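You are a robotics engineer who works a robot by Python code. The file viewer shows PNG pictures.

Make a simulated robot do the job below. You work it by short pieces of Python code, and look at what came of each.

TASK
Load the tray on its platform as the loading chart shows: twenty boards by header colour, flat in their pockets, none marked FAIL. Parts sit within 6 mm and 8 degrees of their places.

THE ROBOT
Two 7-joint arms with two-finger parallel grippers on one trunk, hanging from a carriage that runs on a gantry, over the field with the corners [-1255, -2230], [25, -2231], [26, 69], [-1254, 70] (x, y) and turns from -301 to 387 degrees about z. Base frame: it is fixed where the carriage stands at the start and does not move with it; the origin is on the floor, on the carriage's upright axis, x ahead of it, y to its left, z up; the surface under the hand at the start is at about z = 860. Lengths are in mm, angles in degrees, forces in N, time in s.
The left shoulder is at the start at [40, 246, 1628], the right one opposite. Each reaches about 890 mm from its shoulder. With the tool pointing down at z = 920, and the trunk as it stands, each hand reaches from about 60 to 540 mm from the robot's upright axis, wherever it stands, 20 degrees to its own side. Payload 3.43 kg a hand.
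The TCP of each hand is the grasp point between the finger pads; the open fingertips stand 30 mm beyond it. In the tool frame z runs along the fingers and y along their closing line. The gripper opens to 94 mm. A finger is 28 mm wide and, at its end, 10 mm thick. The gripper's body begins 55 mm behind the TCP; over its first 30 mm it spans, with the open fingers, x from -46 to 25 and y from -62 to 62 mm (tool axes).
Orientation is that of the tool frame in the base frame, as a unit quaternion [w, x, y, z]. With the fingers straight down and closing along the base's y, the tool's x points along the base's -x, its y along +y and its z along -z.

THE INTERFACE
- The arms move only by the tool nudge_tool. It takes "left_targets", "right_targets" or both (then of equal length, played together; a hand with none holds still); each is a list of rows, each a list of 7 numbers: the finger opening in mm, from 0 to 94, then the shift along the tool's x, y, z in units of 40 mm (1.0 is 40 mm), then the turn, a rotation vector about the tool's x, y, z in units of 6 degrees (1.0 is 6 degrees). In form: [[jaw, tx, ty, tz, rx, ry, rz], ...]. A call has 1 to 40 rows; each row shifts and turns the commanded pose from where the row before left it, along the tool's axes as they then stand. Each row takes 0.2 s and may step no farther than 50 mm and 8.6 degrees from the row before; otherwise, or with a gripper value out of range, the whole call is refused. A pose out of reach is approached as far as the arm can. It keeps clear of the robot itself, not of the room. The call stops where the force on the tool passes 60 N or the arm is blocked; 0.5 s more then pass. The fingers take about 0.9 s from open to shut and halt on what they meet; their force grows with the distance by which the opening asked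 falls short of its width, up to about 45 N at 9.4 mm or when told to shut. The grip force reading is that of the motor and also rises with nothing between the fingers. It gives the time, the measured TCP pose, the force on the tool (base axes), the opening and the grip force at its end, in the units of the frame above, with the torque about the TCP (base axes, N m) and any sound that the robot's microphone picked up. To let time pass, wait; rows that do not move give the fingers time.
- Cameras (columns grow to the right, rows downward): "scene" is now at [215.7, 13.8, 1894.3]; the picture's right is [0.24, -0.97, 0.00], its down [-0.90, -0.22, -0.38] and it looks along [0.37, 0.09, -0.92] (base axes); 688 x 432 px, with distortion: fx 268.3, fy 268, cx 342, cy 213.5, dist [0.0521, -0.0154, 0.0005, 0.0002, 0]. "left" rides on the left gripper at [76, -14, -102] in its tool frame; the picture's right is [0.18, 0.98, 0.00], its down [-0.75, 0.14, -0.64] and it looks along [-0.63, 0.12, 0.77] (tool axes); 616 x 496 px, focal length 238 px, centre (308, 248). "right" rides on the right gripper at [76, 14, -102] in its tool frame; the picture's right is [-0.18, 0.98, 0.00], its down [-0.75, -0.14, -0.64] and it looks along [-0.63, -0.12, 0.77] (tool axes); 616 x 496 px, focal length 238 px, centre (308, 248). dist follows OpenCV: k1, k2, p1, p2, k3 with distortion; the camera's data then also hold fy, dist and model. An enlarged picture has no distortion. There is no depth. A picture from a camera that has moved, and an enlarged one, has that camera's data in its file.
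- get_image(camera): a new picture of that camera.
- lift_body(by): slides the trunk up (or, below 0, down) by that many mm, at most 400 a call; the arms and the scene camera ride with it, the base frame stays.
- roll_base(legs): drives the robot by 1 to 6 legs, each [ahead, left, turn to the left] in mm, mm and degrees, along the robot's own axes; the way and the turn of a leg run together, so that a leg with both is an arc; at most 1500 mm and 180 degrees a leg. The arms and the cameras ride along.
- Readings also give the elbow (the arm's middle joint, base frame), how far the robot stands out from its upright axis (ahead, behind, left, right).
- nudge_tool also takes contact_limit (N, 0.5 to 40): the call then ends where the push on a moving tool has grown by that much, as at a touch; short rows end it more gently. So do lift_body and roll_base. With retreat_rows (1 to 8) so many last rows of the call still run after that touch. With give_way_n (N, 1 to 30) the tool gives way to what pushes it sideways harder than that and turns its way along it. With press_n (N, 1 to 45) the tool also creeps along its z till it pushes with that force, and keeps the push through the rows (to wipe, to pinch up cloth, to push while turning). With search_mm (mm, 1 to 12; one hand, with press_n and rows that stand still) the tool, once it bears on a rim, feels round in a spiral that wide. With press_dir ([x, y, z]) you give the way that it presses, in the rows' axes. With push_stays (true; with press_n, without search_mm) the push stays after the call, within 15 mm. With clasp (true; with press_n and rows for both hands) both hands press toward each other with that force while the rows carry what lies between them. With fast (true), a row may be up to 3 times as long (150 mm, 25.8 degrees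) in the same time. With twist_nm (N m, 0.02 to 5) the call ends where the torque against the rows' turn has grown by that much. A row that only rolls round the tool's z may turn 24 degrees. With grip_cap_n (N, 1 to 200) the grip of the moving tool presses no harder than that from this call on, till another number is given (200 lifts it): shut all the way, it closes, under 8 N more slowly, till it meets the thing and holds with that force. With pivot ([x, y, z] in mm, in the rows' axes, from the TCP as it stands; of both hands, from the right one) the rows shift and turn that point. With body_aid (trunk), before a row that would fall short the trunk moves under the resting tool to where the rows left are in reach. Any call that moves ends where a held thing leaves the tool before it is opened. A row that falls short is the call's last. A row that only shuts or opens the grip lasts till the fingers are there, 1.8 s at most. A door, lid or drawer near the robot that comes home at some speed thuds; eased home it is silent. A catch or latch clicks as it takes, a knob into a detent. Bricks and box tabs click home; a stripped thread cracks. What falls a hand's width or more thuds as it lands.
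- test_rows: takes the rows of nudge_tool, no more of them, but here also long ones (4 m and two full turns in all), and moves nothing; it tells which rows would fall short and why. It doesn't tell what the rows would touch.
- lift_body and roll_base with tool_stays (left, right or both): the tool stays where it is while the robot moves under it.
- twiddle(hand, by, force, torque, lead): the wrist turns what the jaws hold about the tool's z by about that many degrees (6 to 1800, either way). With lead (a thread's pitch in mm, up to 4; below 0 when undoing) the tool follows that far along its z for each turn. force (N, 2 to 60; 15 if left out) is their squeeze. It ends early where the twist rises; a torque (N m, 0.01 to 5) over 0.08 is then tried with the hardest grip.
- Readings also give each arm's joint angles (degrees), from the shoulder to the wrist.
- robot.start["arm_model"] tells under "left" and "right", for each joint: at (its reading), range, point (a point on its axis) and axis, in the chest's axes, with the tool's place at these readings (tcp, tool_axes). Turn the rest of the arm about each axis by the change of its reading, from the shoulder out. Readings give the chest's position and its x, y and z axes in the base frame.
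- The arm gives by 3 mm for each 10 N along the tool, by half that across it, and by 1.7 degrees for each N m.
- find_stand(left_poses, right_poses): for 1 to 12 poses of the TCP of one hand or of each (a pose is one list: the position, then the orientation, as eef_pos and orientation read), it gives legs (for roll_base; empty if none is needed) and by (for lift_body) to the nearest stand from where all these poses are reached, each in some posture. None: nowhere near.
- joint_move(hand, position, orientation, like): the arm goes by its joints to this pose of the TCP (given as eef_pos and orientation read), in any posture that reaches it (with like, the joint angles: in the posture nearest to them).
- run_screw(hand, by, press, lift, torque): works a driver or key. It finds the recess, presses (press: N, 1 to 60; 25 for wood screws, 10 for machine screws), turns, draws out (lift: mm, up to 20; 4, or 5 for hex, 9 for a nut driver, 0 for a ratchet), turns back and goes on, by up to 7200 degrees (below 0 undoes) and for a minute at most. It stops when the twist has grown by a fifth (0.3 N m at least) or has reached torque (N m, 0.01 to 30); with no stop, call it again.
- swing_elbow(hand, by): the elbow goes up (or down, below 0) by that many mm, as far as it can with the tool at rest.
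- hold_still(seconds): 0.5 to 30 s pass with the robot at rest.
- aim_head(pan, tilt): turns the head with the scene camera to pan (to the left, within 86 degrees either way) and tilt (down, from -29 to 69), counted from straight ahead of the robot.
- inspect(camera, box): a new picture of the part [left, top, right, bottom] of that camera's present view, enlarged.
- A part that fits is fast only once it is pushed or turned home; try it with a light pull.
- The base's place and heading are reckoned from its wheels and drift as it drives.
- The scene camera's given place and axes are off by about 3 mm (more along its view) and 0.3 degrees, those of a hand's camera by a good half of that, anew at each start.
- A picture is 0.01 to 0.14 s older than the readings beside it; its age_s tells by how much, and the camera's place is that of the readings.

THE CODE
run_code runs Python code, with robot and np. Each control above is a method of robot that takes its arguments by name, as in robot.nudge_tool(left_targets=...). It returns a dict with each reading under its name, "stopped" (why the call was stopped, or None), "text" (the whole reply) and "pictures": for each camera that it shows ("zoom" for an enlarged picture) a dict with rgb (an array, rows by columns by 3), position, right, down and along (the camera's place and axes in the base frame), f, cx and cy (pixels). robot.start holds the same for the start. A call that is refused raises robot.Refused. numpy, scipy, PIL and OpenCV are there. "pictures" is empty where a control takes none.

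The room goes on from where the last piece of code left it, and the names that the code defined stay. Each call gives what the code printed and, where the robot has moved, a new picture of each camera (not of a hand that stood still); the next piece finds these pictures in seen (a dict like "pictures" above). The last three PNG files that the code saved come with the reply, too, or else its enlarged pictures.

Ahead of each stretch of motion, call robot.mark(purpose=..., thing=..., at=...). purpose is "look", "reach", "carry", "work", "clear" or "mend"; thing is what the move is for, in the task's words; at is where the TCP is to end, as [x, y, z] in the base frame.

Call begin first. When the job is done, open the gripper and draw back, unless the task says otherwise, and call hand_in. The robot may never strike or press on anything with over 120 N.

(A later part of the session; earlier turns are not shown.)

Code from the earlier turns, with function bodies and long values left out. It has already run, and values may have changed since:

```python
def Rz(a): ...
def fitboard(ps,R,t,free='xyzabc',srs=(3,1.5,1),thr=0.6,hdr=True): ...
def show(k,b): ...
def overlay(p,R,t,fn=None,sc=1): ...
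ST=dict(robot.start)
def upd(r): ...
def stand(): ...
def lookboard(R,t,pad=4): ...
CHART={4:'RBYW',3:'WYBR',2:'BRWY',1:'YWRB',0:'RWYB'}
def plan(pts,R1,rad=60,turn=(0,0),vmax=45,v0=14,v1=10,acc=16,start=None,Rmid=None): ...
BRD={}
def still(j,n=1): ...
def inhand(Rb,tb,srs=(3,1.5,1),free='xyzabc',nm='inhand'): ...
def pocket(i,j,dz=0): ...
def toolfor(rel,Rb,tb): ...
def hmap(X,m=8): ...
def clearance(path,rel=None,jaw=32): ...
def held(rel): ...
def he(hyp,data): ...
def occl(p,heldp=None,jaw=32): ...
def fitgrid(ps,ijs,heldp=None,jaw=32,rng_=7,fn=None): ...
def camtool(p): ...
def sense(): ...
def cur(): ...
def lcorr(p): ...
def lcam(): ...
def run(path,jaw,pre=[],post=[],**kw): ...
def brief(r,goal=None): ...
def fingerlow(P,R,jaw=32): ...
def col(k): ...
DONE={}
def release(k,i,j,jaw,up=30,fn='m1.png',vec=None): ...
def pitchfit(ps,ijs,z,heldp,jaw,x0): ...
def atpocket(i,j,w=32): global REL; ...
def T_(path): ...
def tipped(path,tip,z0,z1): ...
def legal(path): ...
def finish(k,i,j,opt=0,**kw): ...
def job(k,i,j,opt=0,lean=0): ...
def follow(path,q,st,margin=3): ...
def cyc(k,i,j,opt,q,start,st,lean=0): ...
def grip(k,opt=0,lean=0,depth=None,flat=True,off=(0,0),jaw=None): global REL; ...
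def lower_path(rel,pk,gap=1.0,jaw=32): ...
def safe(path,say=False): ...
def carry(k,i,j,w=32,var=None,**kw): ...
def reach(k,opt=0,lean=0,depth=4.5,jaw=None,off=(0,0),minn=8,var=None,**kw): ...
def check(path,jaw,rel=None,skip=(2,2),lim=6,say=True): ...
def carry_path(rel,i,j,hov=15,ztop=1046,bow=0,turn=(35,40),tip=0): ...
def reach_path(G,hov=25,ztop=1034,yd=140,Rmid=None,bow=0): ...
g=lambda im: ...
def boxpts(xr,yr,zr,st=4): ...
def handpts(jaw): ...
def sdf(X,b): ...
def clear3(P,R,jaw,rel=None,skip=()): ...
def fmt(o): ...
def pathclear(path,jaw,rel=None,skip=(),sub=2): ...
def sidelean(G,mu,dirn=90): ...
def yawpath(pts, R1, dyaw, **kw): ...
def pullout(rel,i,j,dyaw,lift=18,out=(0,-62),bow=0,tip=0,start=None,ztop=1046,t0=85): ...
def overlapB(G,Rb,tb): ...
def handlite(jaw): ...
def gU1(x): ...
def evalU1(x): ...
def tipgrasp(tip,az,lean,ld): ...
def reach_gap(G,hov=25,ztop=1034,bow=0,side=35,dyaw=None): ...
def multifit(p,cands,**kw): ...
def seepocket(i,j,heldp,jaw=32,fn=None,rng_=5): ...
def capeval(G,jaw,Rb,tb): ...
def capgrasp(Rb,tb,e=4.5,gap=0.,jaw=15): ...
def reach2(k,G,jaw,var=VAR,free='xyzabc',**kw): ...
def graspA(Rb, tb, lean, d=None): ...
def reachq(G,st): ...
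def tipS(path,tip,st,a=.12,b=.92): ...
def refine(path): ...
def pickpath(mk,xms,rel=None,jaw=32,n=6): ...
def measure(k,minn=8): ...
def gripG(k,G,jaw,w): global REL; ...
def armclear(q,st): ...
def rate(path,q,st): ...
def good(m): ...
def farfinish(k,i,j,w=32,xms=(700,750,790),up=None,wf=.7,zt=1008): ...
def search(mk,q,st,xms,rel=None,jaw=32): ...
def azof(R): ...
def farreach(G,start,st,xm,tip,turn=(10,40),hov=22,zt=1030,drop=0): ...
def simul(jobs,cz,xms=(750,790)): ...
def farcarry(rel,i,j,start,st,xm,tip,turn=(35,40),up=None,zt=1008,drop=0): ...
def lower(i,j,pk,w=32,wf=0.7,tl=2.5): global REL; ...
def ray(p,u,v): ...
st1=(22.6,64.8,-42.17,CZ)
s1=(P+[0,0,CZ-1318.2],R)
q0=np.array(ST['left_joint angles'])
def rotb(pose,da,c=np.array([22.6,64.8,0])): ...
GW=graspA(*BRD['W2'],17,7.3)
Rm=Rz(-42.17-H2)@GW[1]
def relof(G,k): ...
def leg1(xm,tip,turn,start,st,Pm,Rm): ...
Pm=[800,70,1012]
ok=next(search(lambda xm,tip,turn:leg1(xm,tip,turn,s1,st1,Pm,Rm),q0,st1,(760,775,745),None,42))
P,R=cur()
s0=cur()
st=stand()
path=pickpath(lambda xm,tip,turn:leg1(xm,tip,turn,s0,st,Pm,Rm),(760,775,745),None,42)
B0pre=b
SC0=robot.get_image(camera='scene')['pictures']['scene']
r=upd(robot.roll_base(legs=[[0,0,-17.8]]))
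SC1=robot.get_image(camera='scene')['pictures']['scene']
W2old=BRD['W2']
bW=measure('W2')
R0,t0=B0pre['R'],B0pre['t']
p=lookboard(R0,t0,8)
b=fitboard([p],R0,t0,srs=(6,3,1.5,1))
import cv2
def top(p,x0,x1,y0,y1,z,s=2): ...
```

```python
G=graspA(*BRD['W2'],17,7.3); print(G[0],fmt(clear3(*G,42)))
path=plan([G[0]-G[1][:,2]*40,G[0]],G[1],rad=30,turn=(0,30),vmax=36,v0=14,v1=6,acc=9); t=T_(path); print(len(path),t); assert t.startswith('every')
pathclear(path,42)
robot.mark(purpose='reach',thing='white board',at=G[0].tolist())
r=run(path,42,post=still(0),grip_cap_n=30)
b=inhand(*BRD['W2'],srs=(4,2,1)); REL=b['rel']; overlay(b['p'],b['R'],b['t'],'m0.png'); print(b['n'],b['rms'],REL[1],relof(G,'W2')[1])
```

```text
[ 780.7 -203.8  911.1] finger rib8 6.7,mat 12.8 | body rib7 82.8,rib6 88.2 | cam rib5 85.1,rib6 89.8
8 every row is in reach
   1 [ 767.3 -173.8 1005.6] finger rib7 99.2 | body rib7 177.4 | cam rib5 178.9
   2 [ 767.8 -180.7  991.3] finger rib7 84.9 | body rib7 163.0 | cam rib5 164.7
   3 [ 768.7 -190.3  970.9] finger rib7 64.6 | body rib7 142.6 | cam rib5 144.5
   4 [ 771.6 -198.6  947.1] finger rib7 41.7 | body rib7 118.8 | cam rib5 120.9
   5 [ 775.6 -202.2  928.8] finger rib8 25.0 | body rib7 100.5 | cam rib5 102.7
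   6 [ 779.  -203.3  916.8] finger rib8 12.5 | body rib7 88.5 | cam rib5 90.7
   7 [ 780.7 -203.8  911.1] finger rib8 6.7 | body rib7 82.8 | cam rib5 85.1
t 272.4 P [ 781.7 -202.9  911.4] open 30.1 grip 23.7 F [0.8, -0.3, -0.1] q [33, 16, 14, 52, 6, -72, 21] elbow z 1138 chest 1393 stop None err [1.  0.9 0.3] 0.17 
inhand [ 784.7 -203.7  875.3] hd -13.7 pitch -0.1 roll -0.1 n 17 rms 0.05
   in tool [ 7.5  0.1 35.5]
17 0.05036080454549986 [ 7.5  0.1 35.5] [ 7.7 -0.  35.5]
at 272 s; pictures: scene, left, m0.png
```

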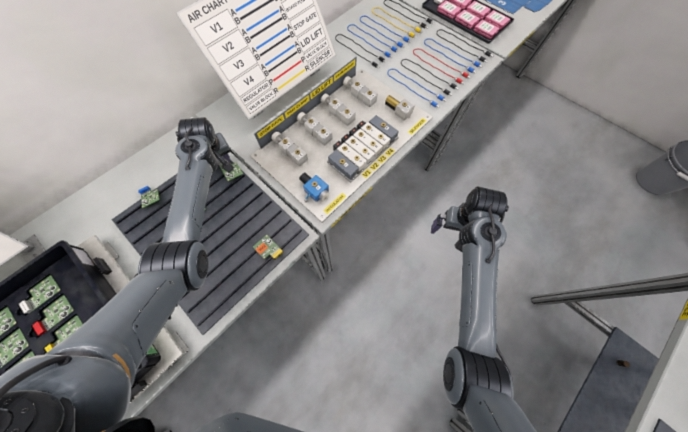

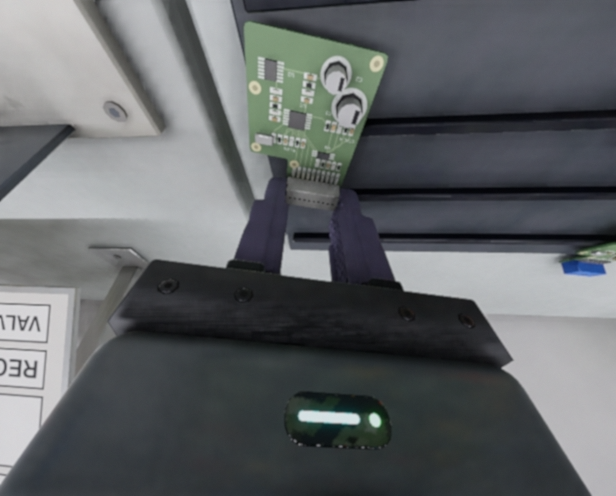

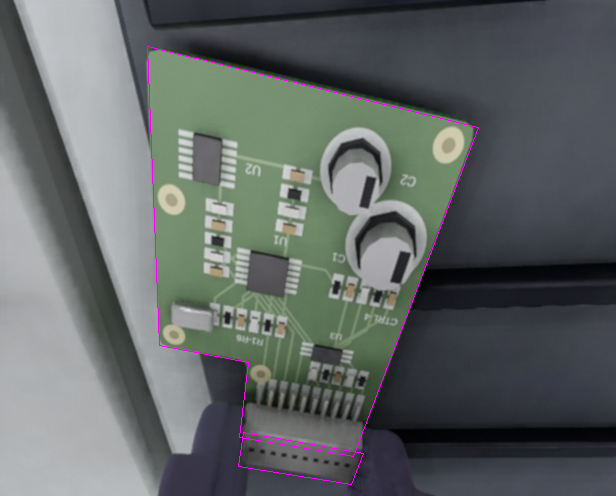

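```python
s0=cur(); st=stand(); q=np.array(ST['left_joint angles'])
C={}
for xm in(700,730):
  for tip in(0,5,9,13):
    path=farcarry(REL,3,3,s0,st,xm,tip,(35,40)); qs,m=rate(path,q,st); C[xm,tip]=path
    print(xm,tip,len(path),{a:round(v) for a,v in m.items()},legal(path),min(clearance(path,REL,32)[3:-2]),qs[-1,:7].round(),T_(path))
pathclear(C[700,9],32,REL)
```

```text
700 0 26 {'err': 0, 'J6': -109, 'zone': -101, 'J2': 16, 'J4': 42, 'arm': 32} True 13 [-24.  45. 112.  42.  19. -79.  26.] every row is in reach
700 5 26 {'err': 0, 'J6': -104, 'zone': -100, 'J2': 16, 'J4': 42, 'arm': 31} True 13 [-24.  45. 112.  42.  19. -79.  26.] every row is in reach
700 9 26 {'err': 0, 'J6': -101, 'zone': -99, 'J2': 14, 'J4': 42, 'arm': 32} True 14 [-24.  45. 112.  42.  19. -79.  26.] every row is in reach
700 13 26 {'err': 0, 'J6': -98, 'zone': -98, 'J2': 13, 'J4': 42, 'arm': 32} True 14 [-25.  45. 112.  42.  18. -79.  26.] every row is in reach
730 0 26 {'err': 0, 'J6': -107, 'zone': -105, 'J2': 16, 'J4': 42, 'arm': 33} True 12 [-25.  45. 112.  42.  18. -79.  26.] every row is in reach
730 5 26 {'err': 0, 'J6': -103, 'zone': -101, 'J2': 16, 'J4': 42, 'arm': 32} True 13 [-25.  45. 112.  42.  18. -79.  27.] every row is in reach
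730 9 26 {'err': 0, 'J6': -100, 'zone': -99, 'J2': 16, 'J4': 42, 'arm': 32} True 13 [-25.  45. 112.  42.  18. -79.  27.] every row is in reach
730 13 26 {'err': 0, 'J6': -97, 'zone': -97, 'J2': 16, 'J4': 42, 'arm': 31} True 14 [-25.  45. 112.  42.  18. -79.  27.] every row is in reach
   1 [ 779.2 -202.8  925.9] finger rib8 14.3 | body rib7 90.4 | cam rib5 92.9 | board rib8 7.3
   2 [ 773.4 -197.7  954.6] finger rib8 36.2 | body rib7 112.0 | cam rib5 114.4 | board rib7 29.0
   3 [ 763.5 -174.1  987.2] finger rib7 64.9 | body rib7 142.7 | cam rib5 144.9 | board rib7 59.6
   4 [ 753.5 -136.5 1005.2] finger rib7 89.6 | body rib6 168.6 | cam rib5 170.4 | board rib7 84.8
   5 [ 743.9  -97.1 1019.3] finger rib7 105.4 | body rib6 183.6 | cam rib5 186.2 | board rib6 100.5
   6 [ 734.3  -57.7 1033.5] finger rib7 119.5 | body rib6 196.1 | cam rib4 196.4 | board rib6 113.5
   7 [ 725.8  -17.2 1045.1] finger rib7 132.9 | body rib6 207.2 | cam rib4 204.9 | board rib5 123.2
   8 [ 719.6   24.8 1051.7] finger rib6 140.9 | body wallR 195.9 | cam rib4 209.6 | board rib5 129.7
   9 [ 715.7   67.5 1053.1] finger wallR 140.0 | body wallR 165.2 | cam wallR 205.6 | board rib5 131.9
   10 [ 712.5  110.4 1053.1] finger wallR 99.3 | body wallR 138.1 | cam wallR 178.0 | board wallR 105.8
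   11 [ 709.4  153.3 1053.1] finger wallR 62.5 | body wallR 117.0 | cam wallR 153.6 | board wallR 65.1
   12 [ 706.2  196.2 1053.1] finger wallR 35.8 | body wallR 104.6 | cam wallR 132.5 | board wallR 33.0
   13 [ 703.   239.  1053.1] finger wallR 31.7 | body wallR 102.7 | cam wallR 114.0 | board wallR 23.4
   14 [ 700.   281.9 1052.5] finger wallR 35.0 | body wallR 104.1 | cam wallR 100.3 | board wallR 18.7
   15 [ 697.3  324.8 1051.1] finger wallR 55.4 | body wallR 108.0 | cam wallR 95.0 | board wallR 20.5
   16 [ 694.4  367.5 1047.5] finger insert 68.0 | body wallR 114.8 | cam wallR 93.7 | board wallR 34.3
   17 [ 691.   409.8 1040.8] finger insert 61.2 | body wallB 123.6 | cam wallR 95.0 | board insert 49.1
   18 [ 687.1  451.8 1032.5] finger insert 53.0 | body wallB 116.3 | cam wallR 104.1 | board insert 41.1
   19 [ 682.8  494.  1025.5] finger insert 46.1 | body wallB 110.5 | cam insert 114.3 | board insert 35.2
   20 [ 678.1  536.3 1019.5] finger insert 40.5 | body wallB 106.1 | cam insert 111.8 | board insert 31.1
   21 [ 673.3  578.6 1013.8] finger insert 35.4 | body wallB 102.4 | cam insert 110.0 | board insert 27.7
   22 [ 668.5  621.  1008.2] finger insert 30.3 | body wallB 99.3 | cam wallB 105.4 | board insert 24.1
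   23 [ 663.9  661.6 1002.7] finger insert 25.3 | body wallB 97.2 | cam wallB 101.6 | board insert 20.2
   24 [660.8 689.3 999. ] finger insert 21.7 | body wallB 97.2 | cam wallB 101.7 | board insert 17.0
   25 [659.3 702.1 997.3] finger insert 20.0 | body wallL 90.2 | cam insert 100.6 | board insert 15.4
at 272 s; pictures: scene
```

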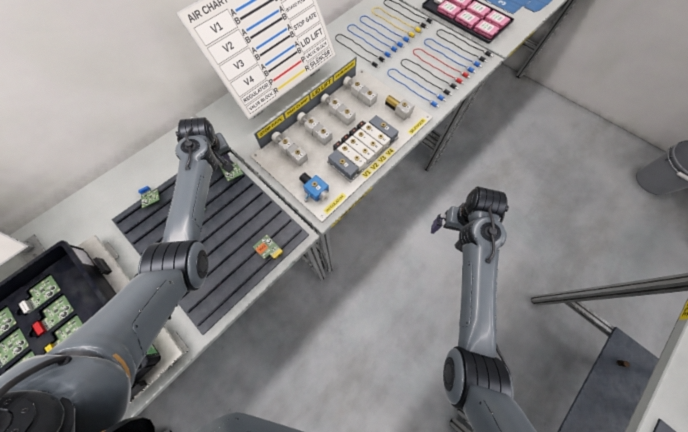

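```python
assert CHART[3][0]=='W' and (3,3) not in DONE
path=pickpath(lambda xm,tip,turn:farcarry(REL,3,3,s0,st,xm,tip,turn,zt=1010),(700,730,760),REL,32)
print(clearance(path,REL,32))
robot.mark(purpose='carry',thing='white board',at=(path[-1][0]-[0,0,23]).tolist()); r=run(path,0); assert r['stopped'] is None
pk=atpocket(3,3,32); print(pk[1]-pocket(3,3)[1],pk[2])
```

```text
xm 700 tip 5 (35, 250) rows 25 {'err': 0, 'J6': -110, 'zone': -94, 'J2': 16, 'J4': 43, 'arm': 37} every row is in reach
[-11, 7, 36, 65, 82, 95, 106, 115, 119, 119, 119, 40, 25, 21, 21, 52, 45, 36, 30, 25, 21, 17, 13, 10, 9]
t 277.9 P [654.3 699.4 997.8] open 30.1 grip 23.7 F [-0.3, 0.2, -0.4] q [-24, 43, 111, 46, 20, -80, 25] elbow z 1188 chest 1393 stop None err [-5.  -2.7  0.5] 0.36 
inhand [654.5 702.8 961.8] hd 90.3 pitch 0.1 roll -0.1 n 18 rms 0.05
   in tool [ 7.4  0.1 35.5]
grid d [0.23, 0.07, -1.59, -0.11] score 0.59 n 409
grid d [0.0, -0.99, -0.76, 0.09] score 0.63 n 404
grid d [2.39, -1.12, -0.98, 0.12] score 0.51 n 427
   board - pocket [-4.8 -1.5 20.1]
[ 0.  -1.  -2.6] 0.6303009184280245
at 278 s; pictures: scene, left, m2.png
```

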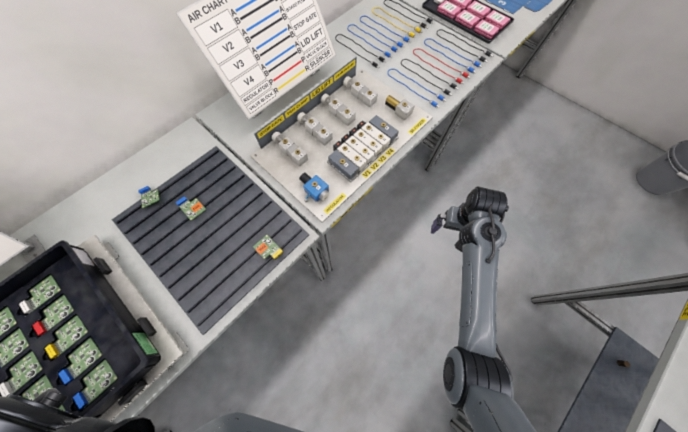

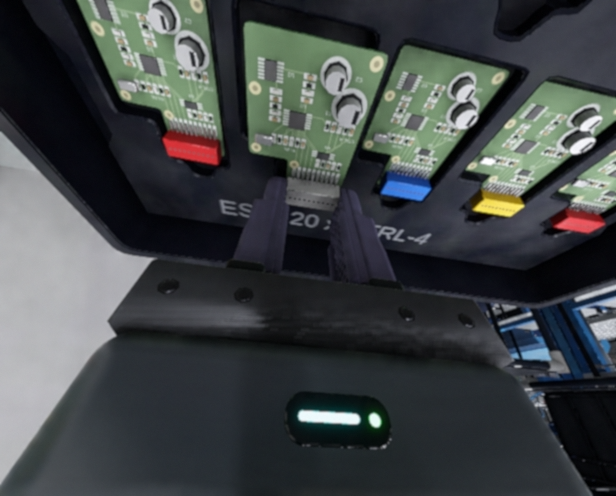

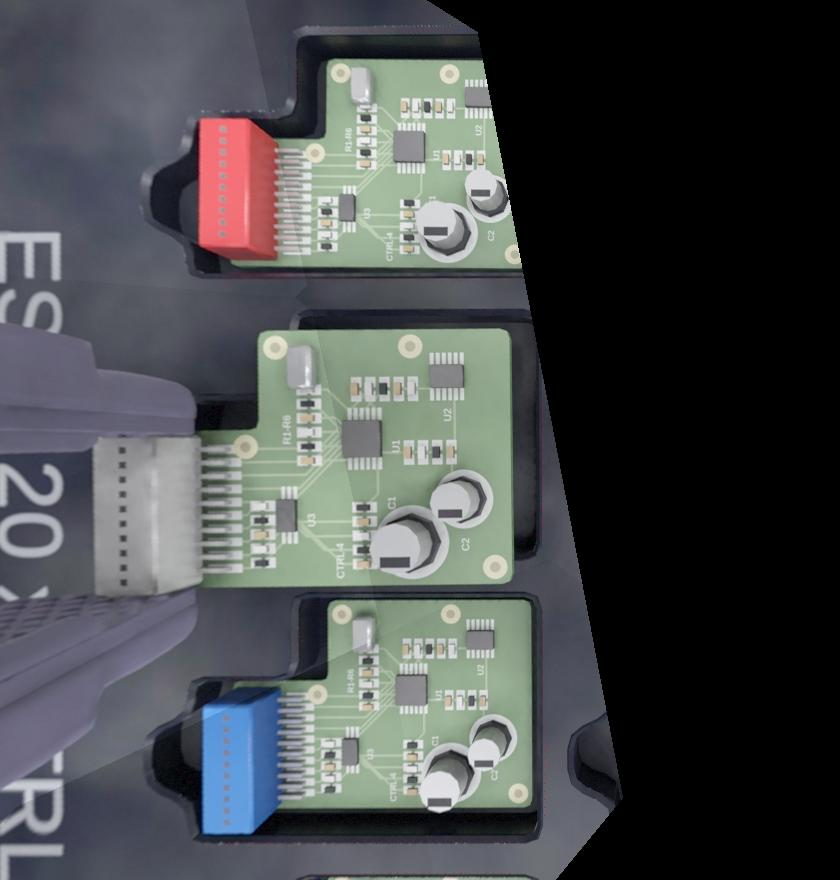

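```python
ok=lower(3,3,pk,32,.7); print(ok)
```

```text
board above floor at release 6.2
t 279.0 P [660.3 703.1 977.5] open 30.1 grip 22.8 F [0.4, 0.5, -0.4] q [-24, 45, 113, 39, 19, -75, 26] elbow z 1196 chest 1393 stop None err [1.  1.8 1.1] 0.20 
inhand [660.4 706.5 941.5] hd 90.2 pitch 0.2 roll 0.0 n 18 rms 0.05
   in tool [ 7.4  0.2 35.5]
grid d [2.72, -0.28, -0.46, -0.03] score 0.46 n 376
grid d [1.22, 0.37, -1.5, -0.07] score 0.63 n 399
grid d [3.22, -2.27, -1.38, -0.06] score 0.49 n 382
   in pocket [-0.2  0.9  0.6] yaw 0.2
True
at 279 s; pictures: scene, left, m2.png
```

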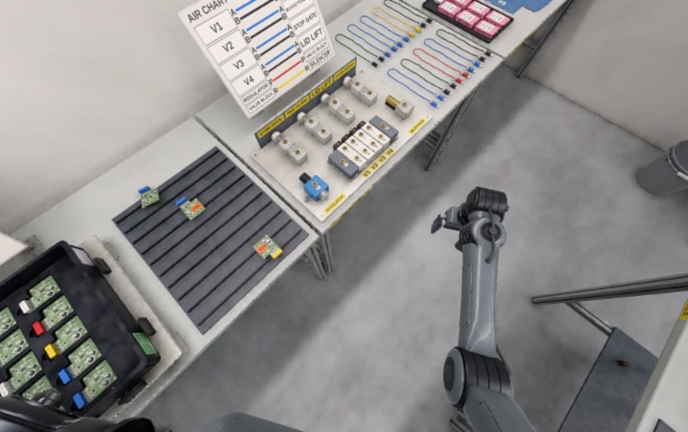

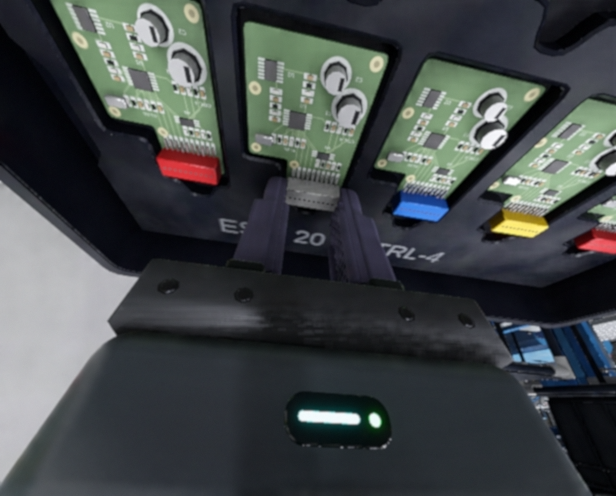

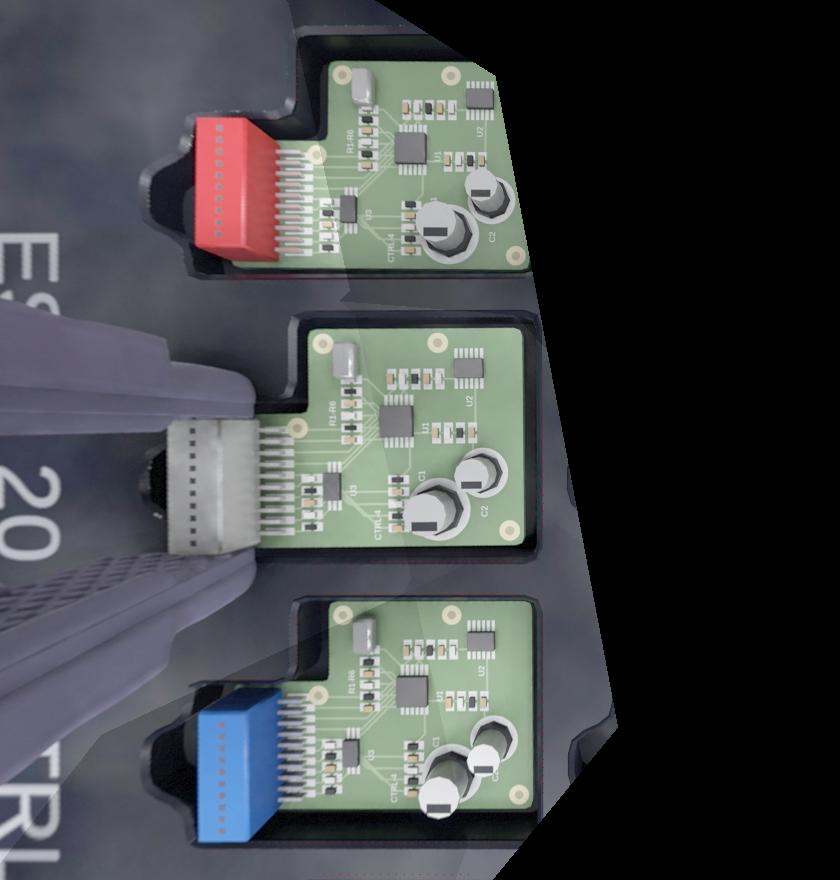

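```python
P,R=cur(); b=release('W2',3,3,40,vec=np.array([0,0,12.])-R[:,2]*11); print(len(DONE))
```

```text
t 280.5 P [ 660.   698.  1000.3] open 40.0 grip 0.1 F [0.7, 1.0, -0.2] q [-24, 44, 111, 44, 20, -80, 25] elbow z 1192 chest 1393 stop None err [-0.2 -1.8  0.3] 0.48 
seated [660.9 705.4 936.8] hd 89.7 pitch -0.1 roll 0.1 n 18 rms 0.05
grid d [1.33, -1.96, -0.51, 0.22] score 0.62 n 476
grid d [1.33, -1.97, 1.3, 0.22] score 0.62 n 464
grid d [1.59, -2.23, -2.08, -0.06] score 0.63 n 491
   off [-0.   2.3 -6.8] yaw -0.3
19
at 280 s; pictures: scene, left, m1.png
```

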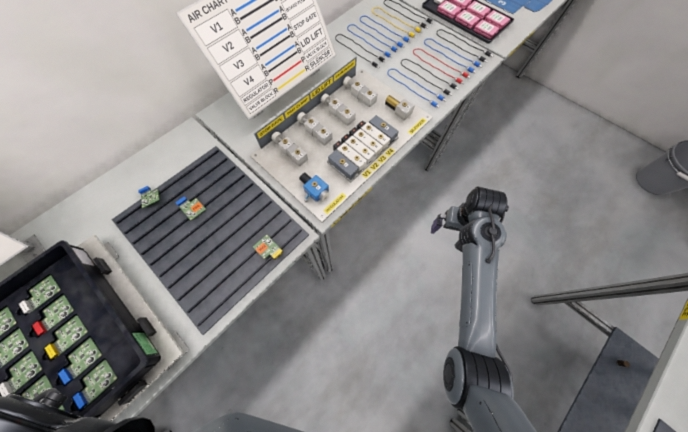

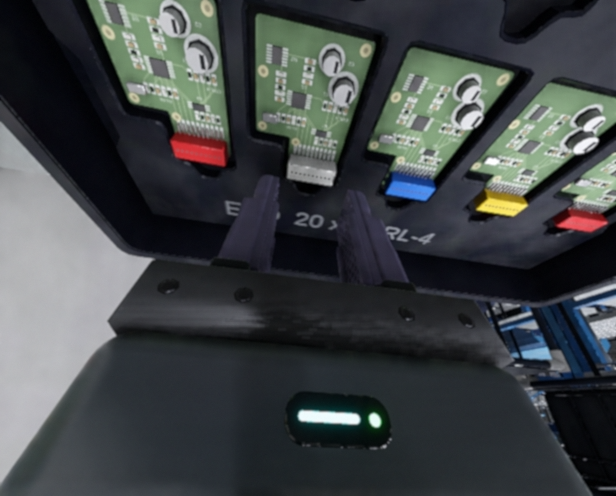

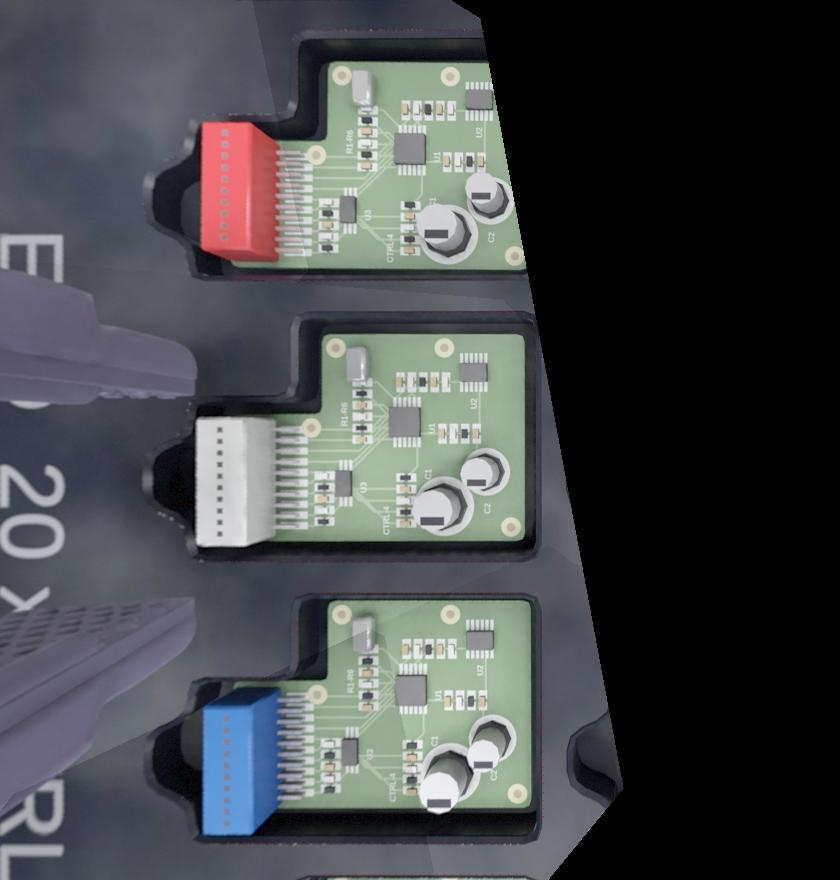

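```python
BRD['B0']=(B0pre['R'],np.array([885.6,33.0,864.3]))
G=graspA(*BRD['B0'],26,8); print(G[0],fmt(clear3(*G,42)),reachq(G,stand()))
T=toolfor(relof(G,'B0'),*pocket(4,2,-3)); print('place',T[0],fmt(clear3(*T,40)),reachq(T,stand()))
s0=cur(); st=stand()
path=pickpath(lambda xm,tip,turn:farreach(G,s0,st,xm,tip,turn,hov=25,zt=1042),(720,750,780),None,42)
pathclear(path,42)
```

```text
[887.9  35.4 900.9] finger table 6.7,mat 10.5 | body rib9 76.6,mat 81.8 | cam rib8 86.9,rib7 92.3 683/ -69 
place [729.7 591.3 977. ] finger insert -0.4,wallB 19.7 | body wallB 30.6,insert 71.5 | cam wallB 22.6,insert 61.1 641/ -78 
xm 720 tip 13 (35, 40) rows 20 {'err': 0, 'J6': -94, 'zone': -94, 'J2': 8, 'J4': 44, 'arm': 43} every row is in reach
   1 [ 662.9  681.7 1002.1] finger insert 23.9 | body wallB 97.3 | cam wallB 101.8
   2 [ 668.5  650.4 1005.5] finger insert 26.1 | body wallB 96.6 | cam wallB 100.9
   3 [ 675.8  608.5 1010.1] finger insert 29.1 | body wallB 97.3 | cam wallB 102.5
   4 [ 682.7  566.1 1014.8] finger insert 32.6 | body wallB 99.5 | cam insert 100.4
   5 [ 689.2  523.6 1019.6] finger insert 36.6 | body wallB 102.6 | cam insert 100.5
   6 [ 695.6  481.1 1024.5] finger insert 41.3 | body wallB 106.2 | cam insert 103.0
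   7 [ 701.9  438.7 1029.3] finger insert 46.2 | body wallB 110.4 | cam wallR 102.1
   8 [ 707.7  397.5 1033.7] finger wallB 46.6 | body wallB 115.0 | cam wallR 86.2
   9 [ 712.5  357.4 1037.1] finger wallB 45.6 | body wallR 107.5 | cam wallR 82.2
   10 [ 716.7  317.7 1039.7] finger wallB 45.4 | body wallR 97.5 | cam wallR 81.4
   11 [ 724.   278.4 1041.2] finger wallR 25.7 | body wallR 95.1 | cam wallR 81.3
   12 [ 735.1  239.1 1041.9] finger wallR 24.1 | body wallR 93.0 | cam wallR 83.5
   13 [ 749.4  199.1 1041.9] finger wallR 20.2 | body wallR 91.4 | cam wallR 89.5
   14 [ 768.2  160.6 1037. ] finger wallR 29.9 | body wallR 89.7 | cam wallR 98.1
   15 [ 792.3  127.  1024.9] finger wallR 58.8 | body wallR 90.6 | cam wallR 106.2
   16 [ 820.    99.1 1007.1] finger wallB 83.7 | body wallR 95.0 | cam wallR 113.3
   17 [848.   72.2 988.1] finger rib9 79.7 | body wallB 104.4 | cam wallR 121.7
   18 [871.4  50.  962.3] finger rib9 59.2 | body wallR 123.2 | cam wallR 130.6
   19 [881.7  40.5 937.9] finger rib9 39.8 | body rib9 111.4 | cam rib8 124.1
   20 [884.1  38.5 925.4] finger mat 30.5 | body rib9 99.5 | cam rib8 111.7
at 280 s; pictures: scene
```

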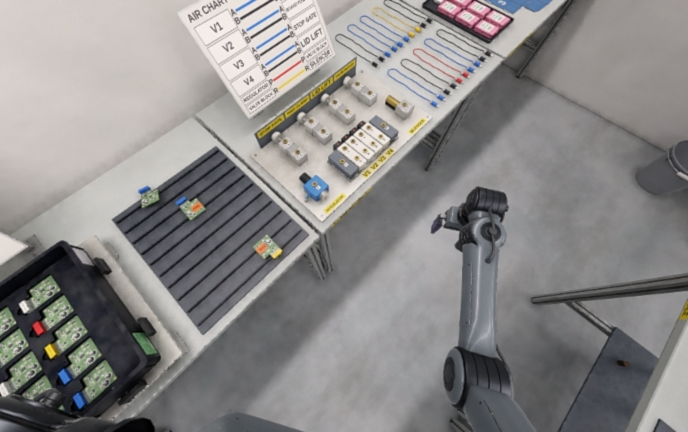

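```python
robot.mark(purpose='reach',thing='blue board',at=G[0].tolist()); r=run(path,42); assert r['stopped'] is None
b=measure('B0')
```

```text
t 284.9 P [884.  39. 926.] open 42.1 grip 0.2 F [-0.2, -0.1, -0.6] q [31, 29, 48, 47, -1, -78, -10] elbow z 1159 chest 1393 stop None err [-0.1  0.5  0.6] 0.34 
B0 [884.4  33.6 863.2] hd -17.0 pitch -15.6 roll -4.6 n 18 rms 0.06
at 285 s; pictures: scene, left, m0.png
```

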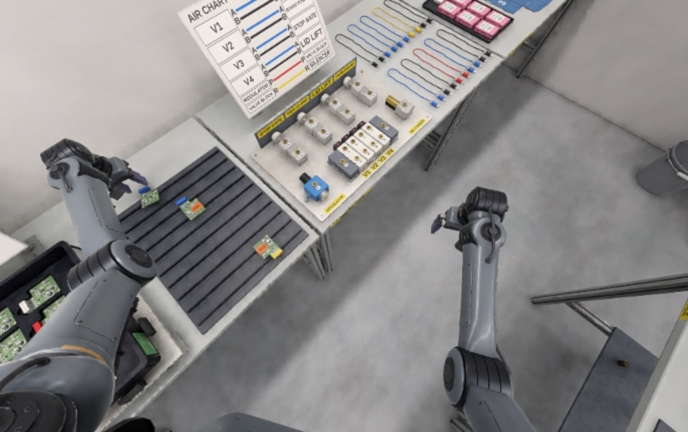

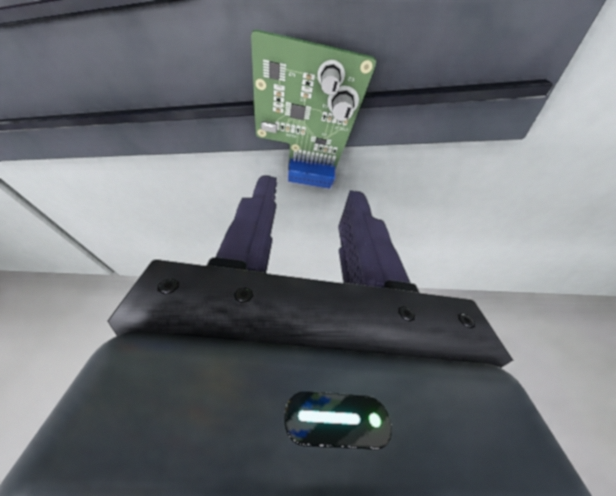

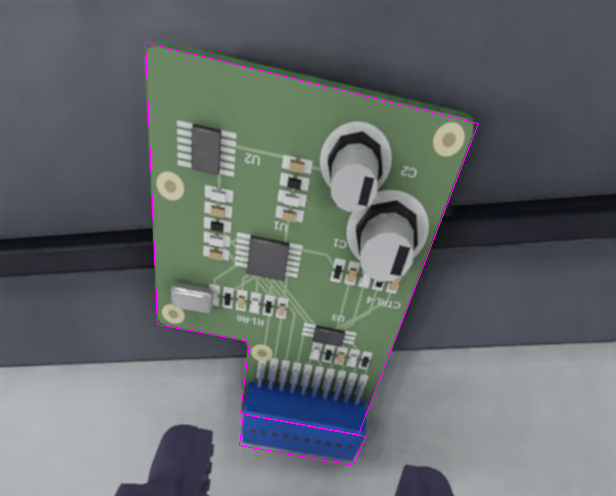

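```python
G=graspA(*BRD['B0'],26,8); print(fmt(clear3(*G,42)))
b=gripG('B0',G,42,31); print(relof(G,'B0')[1])
s0=cur(); st=stand()
path=pickpath(lambda xm,tip,turn:farcarry(REL,4,2,s0,st,xm,tip,turn,zt=1012),(700,730,760),REL,32)
pathclear(path,32,REL)
```

```text
finger table 5.6,mat 8.9 | body rib9 75.3,mat 80.7 | cam rib8 86.2,rib7 91.3
t 286.8 P [887.5  36.4 899.4] open 30.1 grip 25.5 F [0.2, -0.4, 0.8] q [33, 31, 48, 38, 0, -72, -10] elbow z 1169 chest 1393 stop None err [ 0.6  0.4 -0.5] 0.34 
inhand [885.5  33.9 863.5] hd -17.1 pitch -15.8 roll -4.8 n 16 rms 0.05
   in tool [ 7.8  0.1 35.1]
[ 8.3  0.  35.8]
xm 730 tip 13 (35, 40) rows 21 {'err': 0, 'J6': -96, 'zone': -96, 'J2': 16, 'J4': 37, 'arm': 32} every row is in reach
   1 [885.2  36.4 912.6] finger table 12.1 | body rib9 80.8 | cam rib8 92.1 | board table 5.8
   2 [878.6  38.5 938.3] finger mat 30.0 | body rib9 98.9 | cam rib8 111.9 | board rib9 23.3
   3 [863.2  47.9 971.2] finger rib9 51.9 | body rib9 127.1 | cam rib7 140.8 | board rib9 48.2
   4 [840.9  65.  999. ] finger rib9 77.6 | body wallR 127.7 | cam wallR 149.9 | board rib9 72.7
   5 [ 815.8   85.4 1022.4] finger rib9 104.1 | body wallR 124.8 | cam wallR 152.1 | board rib9 97.5
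   6 [ 793.6  108.1 1040.8] finger wallB 100.5 | body wallR 122.8 | cam wallR 150.5 | board wallB 107.8
   7 [ 775.1  135.9 1053.4] finger wallR 79.2 | body wallR 118.5 | cam wallR 143.8 | board wallB 82.7
   8 [ 761.6  167.7 1058.9] finger wallR 56.1 | body wallR 112.4 | cam wallR 133.3 | board wallR 56.4
   9 [ 751.7  200.3 1060. ] finger wallR 40.1 | body wallR 108.1 | cam wallR 121.5 | board wallR 38.0
   10 [ 743.3  232.6 1059.9] finger wallR 38.9 | body wallR 106.9 | cam wallR 110.0 | board wallR 35.0
   11 [ 736.3  265.  1059.6] finger wallR 41.7 | body wallR 107.2 | cam wallR 99.8 | board wallR 32.3
   12 [ 731.8  298.1 1058.9] finger wallR 47.3 | body chart 107.4 | cam wallR 91.6 | board wallR 31.9
   13 [ 730.   332.2 1057.2] finger wallB 50.1 | body chart 106.1 | cam wallR 86.5 | board wallR 33.6
   14 [ 730.   367.6 1053.6] finger wallB 46.4 | body chart 106.7 | cam wallR 83.2 | board wallB 39.9
   15 [ 730.   404.7 1046.9] finger wallB 40.6 | body wallB 104.5 | cam wallR 83.0 | board wallB 32.9
   16 [ 729.9  443.3 1037.6] finger wallB 33.8 | body wallB 93.7 | cam wallB 84.9 | board wallB 24.1
   17 [ 729.9  482.  1027.3] finger wallB 28.9 | body wallB 82.2 | cam wallB 70.9 | board wallB 16.6
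   18 [ 729.9  520.4 1016.6] finger wallB 26.7 | body wallB 70.3 | cam wallB 58.6 | board wallB 15.1
   19 [ 729.9  555.8 1006.4] finger wallB 26.7 | body wallB 59.3 | cam wallB 48.1 | board wallB 15.6
   20 [729.9 579.7 999.4] finger insert 21.9 | body wallB 52.3 | cam wallB 42.2 | board wallB 16.1
   21 [729.8 591.  996.2] finger insert 18.7 | body wallB 49.0 | cam wallB 39.2 | board insert 15.4
at 287 s; pictures: scene, left, m0.png
```

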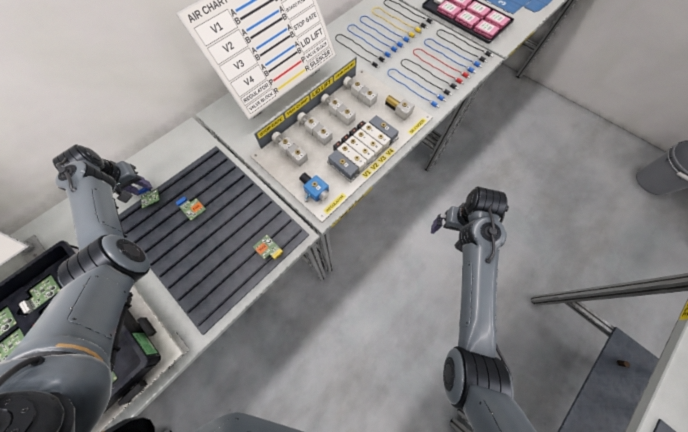

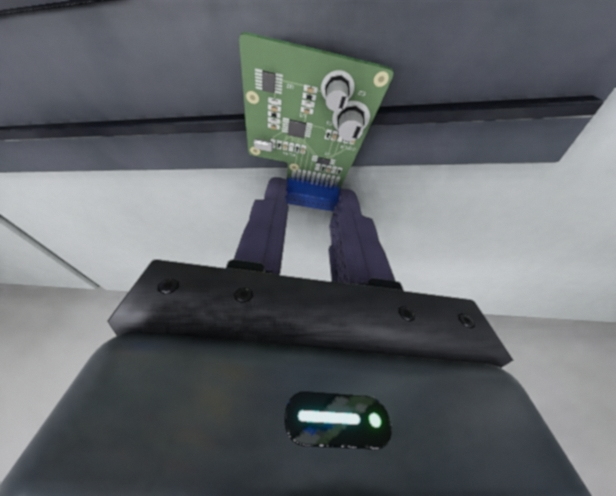

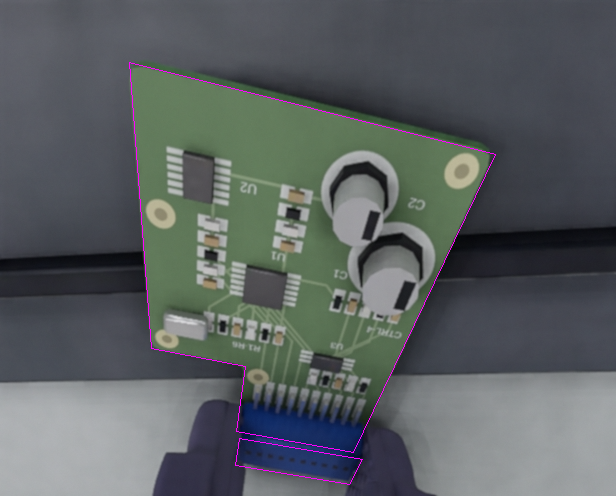

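```python
assert CHART[4][1]=='B' and (4,2) not in DONE
robot.mark(purpose='carry',thing='blue board',at=(path[-1][0]-[0,0,23]).tolist()); r=run(path,0); assert r['stopped'] is None
pk=atpocket(4,2,32); print(pk[1]-pocket(4,2)[1],pk[2])
```

```text
t 291.3 P [729.8 590.8 997.1] open 30.1 grip 25.9 F [1.0, 0.1, -0.1] q [-17, 38, 83, 59, 28, -84, 40] elbow z 1155 chest 1393 stop None err [-0.1 -0.2  0.9] 0.17 
inhand [729.7 599.4 962.2] hd 90.0 pitch -0.1 roll 0.0 n 16 rms 0.06
   in tool [ 7.8  0.1 35.1]
grid d [2.25, -1.02, -1.09, 0.2] score 0.68 n 502
grid d [2.27, -1.03, 0.71, 0.2] score 0.67 n 499
grid d [2.28, -1.04, -2.55, 0.2] score 0.68 n 499
   board - pocket [-2.3  0.9 19. ]
[ 2.3 -1.  -1. ] 0.6792645960867046
at 291 s; pictures: scene, left, m2.png
```

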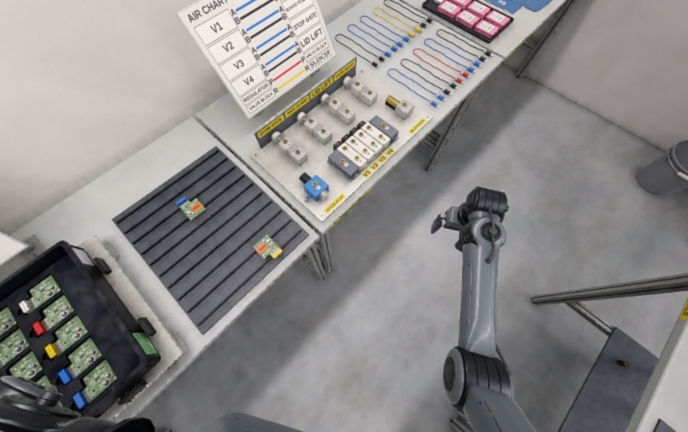

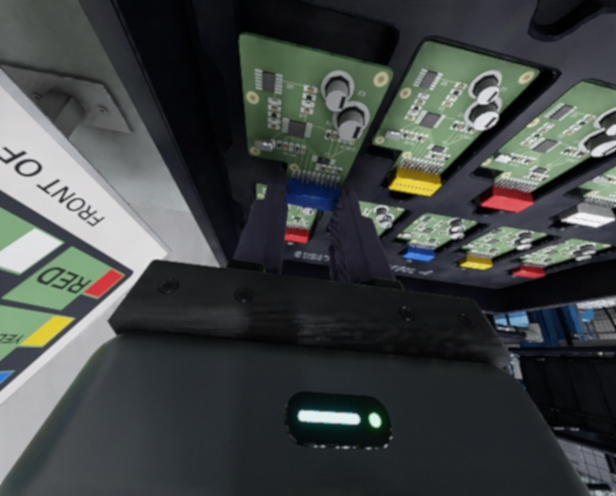

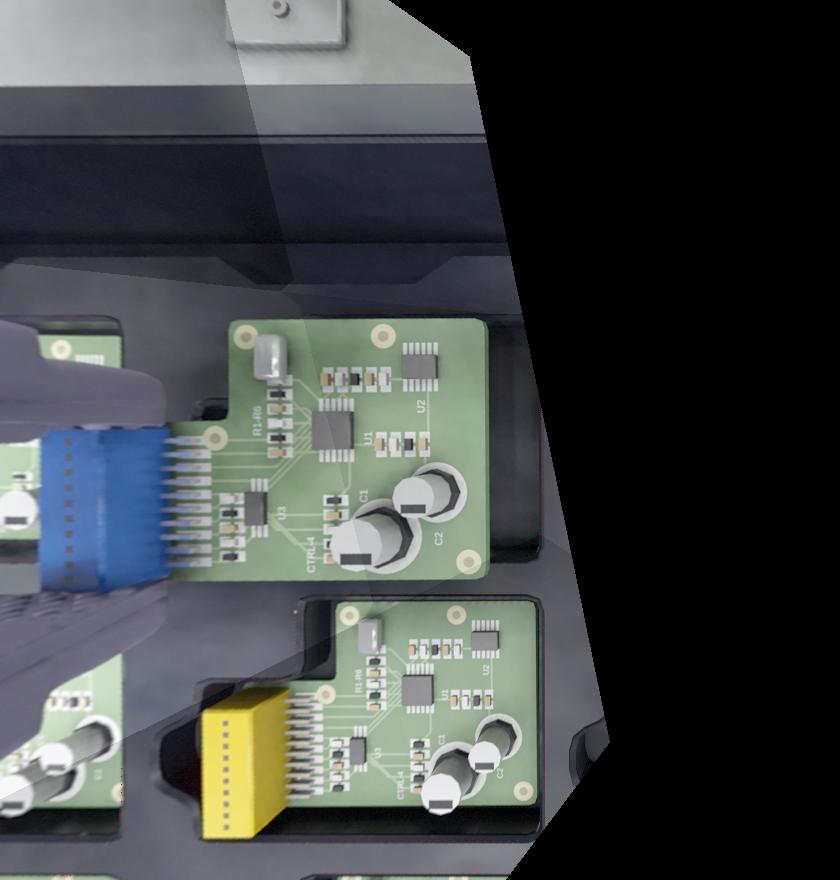

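```python
ok=lower(4,2,pk,32,.8); print(ok)
```

```text
board above floor at release 7.5
t 292.2 P [729.6 589.6 977.2] open 30.1 grip 26.0 F [0.0, -0.1, 0.2] q [-16, 38, 83, 56, 28, -81, 40] elbow z 1153 chest 1393 stop None err [-2.  -0.5 -0.4] 0.15 
inhand [729.5 598.2 942.3] hd 90.1 pitch -0.0 roll 0.1 n 16 rms 0.06
   in tool [ 7.8  0.1 35.1]
grid d [0.63, -1.45, -2.21, 0.12] score 0.65 n 401
grid d [0.67, -1.49, -0.37, 0.13] score 0.64 n 403
grid d [2.65, -1.61, -1.77, 1.07] score 0.48 n 395
   in pocket [-0.9  0.   0.3] yaw 0.1
True
at 292 s; pictures: scene, left, m2.png
```

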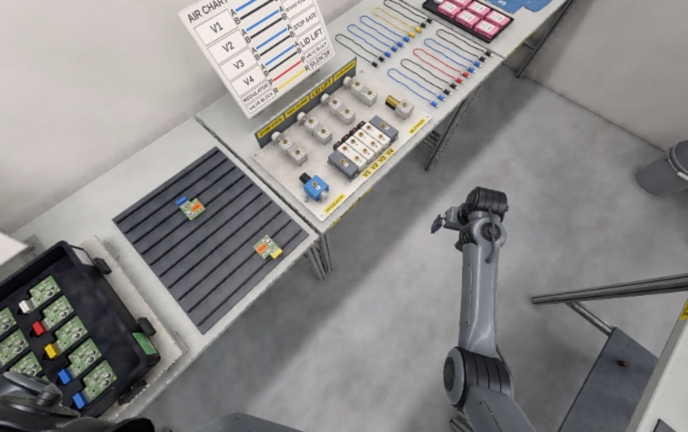

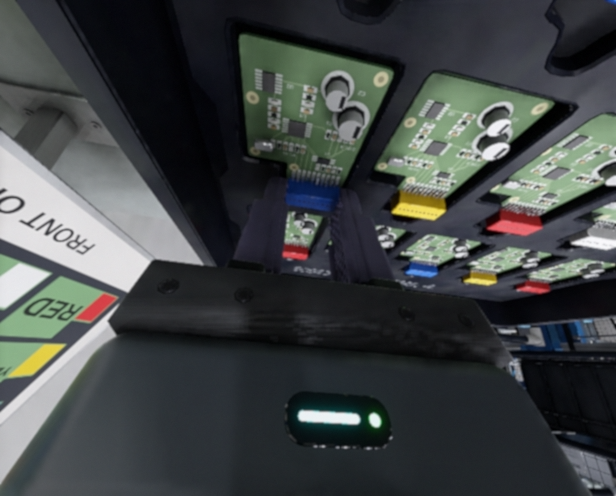

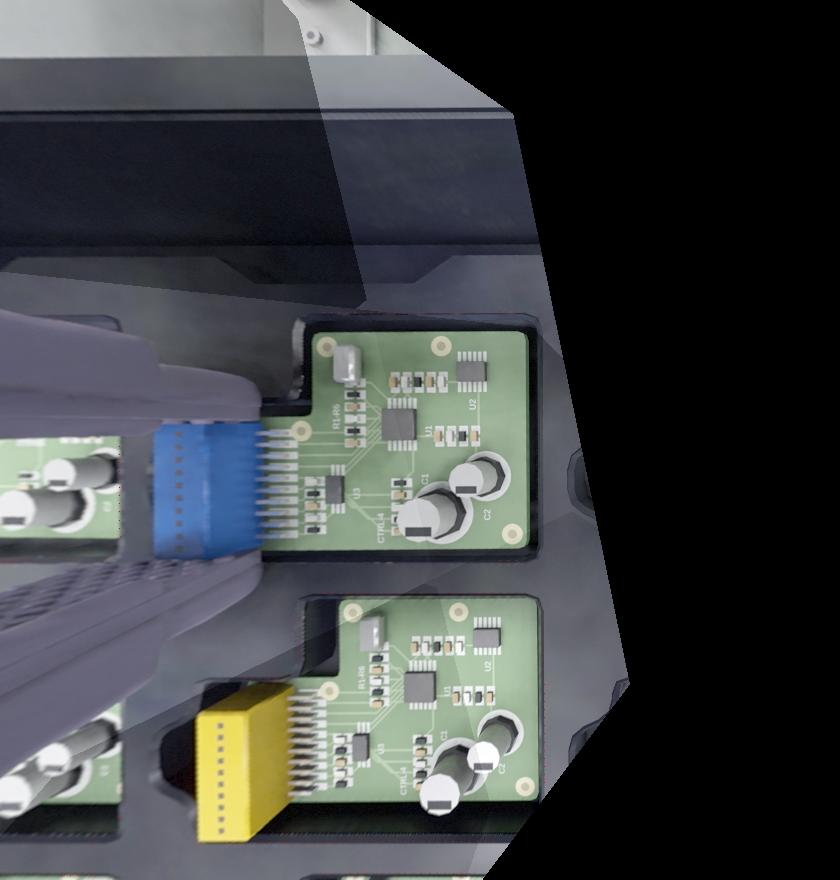

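```python
P,R=cur(); b=release('B0',4,2,40,vec=np.array([0,0,12.])-R[:,2]*11); print(len(DONE))
for k in sorted(DONE): print(k,DONE[k][0],CHART[k[0]][3-k[1]],np.round(DONE[k][1],1),round(DONE[k][2],1),np.round(DONE[k][3],1))
```

```text
t 293.9 P [730.1 584.7 998.8] open 39.9 grip 0.0 F [-0.4, -0.5, 0.8] q [-17, 37, 82, 60, 29, -85, 40] elbow z 1154 chest 1393 stop None err [ 0.5  0.1 -0.2] 0.06 
seated [729.3 599.6 936.1] hd 90.1 pitch -0.2 roll 0.1 n 18 rms 0.07
grid d [0.71, -1.07, -0.11, 0.06] score 0.61 n 590
grid d [0.59, 0.72, 1.09, 0.25] score 0.60 n 587
grid d [2.07, -2.67, -0.63, 0.3] score 0.54 n 607
   off [-1.1  1.1 -8. ] yaw 0.1
20
(0, 0) U1 B [ 1.   0.5 -7.6] 89.6 [-0.3 -0.4]
(0, 1) Y4 Y [-0.   0.2 -6.5] 90.1 [-0.1  0. ]
(0, 2) W4 W [-1.1 -0.7 -7.1] 90.1 [-0.2  0.2]
(0, 3) R2 R [-1.1  2.1 -7.7] 90.2 [-0.1  0.2]
(1, 0) U2 B [-1.8  1.4 -7.4] 91.2 [ 0.2 -0.1]
(1, 1) R5 R [-0.4  0.  -7. ] 89.9 [ 0.1 -0. ]
(1, 2) W1 W [ 1.6  0.3 -7.8] 89.8 [-0.   0.1]
(1, 3) Y5 Y [-0.5 -0.  -7.8] 90.4 [0.1 0.2]
(2, 0) Y2 Y [ 1.1 -0.2 -8.6] 90.0 [-0.1  0.1]
(2, 1) U3 W [-0.7 -0.2 -7.7] 90.2 [-0.1 -0.1]
(2, 2) R4 R [ 0.1  0.4 -7.4] 89.9 [ 0. -0.]
(2, 3) U4 B [ 0.3  0.2 -6.7] 89.9 [-0.  -0.2]
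(3, 0) R3 R [-0.7 -0.5 -7.5] 89.9 [-0. -0.]
(3, 1) B1 B [ 0.2 -0.2 -7.7] 89.9 [-0.1  0.3]
(3, 2) Y1 Y [-0.  -0.  -7.9] 90.1 [0. 0.]
(3, 3) W2 W [-0.   2.3 -6.8] 89.7 [-0.1  0.1]
(4, 0) W3 W [ 1.   1.5 -7.4] 90.1 [ 0.1 -0.1]
(4, 1) Y3 Y [-0.   0.8 -8.5] 90.1 [0.  0.1]
(4, 2) B0 B [-1.1  1.1 -8. ] 90.1 [-0.2  0.1]
(4, 3) R1 R [ 0.7  1.1 -7.9] 88.9 [-0.1 -0.1]
at 294 s; pictures: scene, left, m1.png
```

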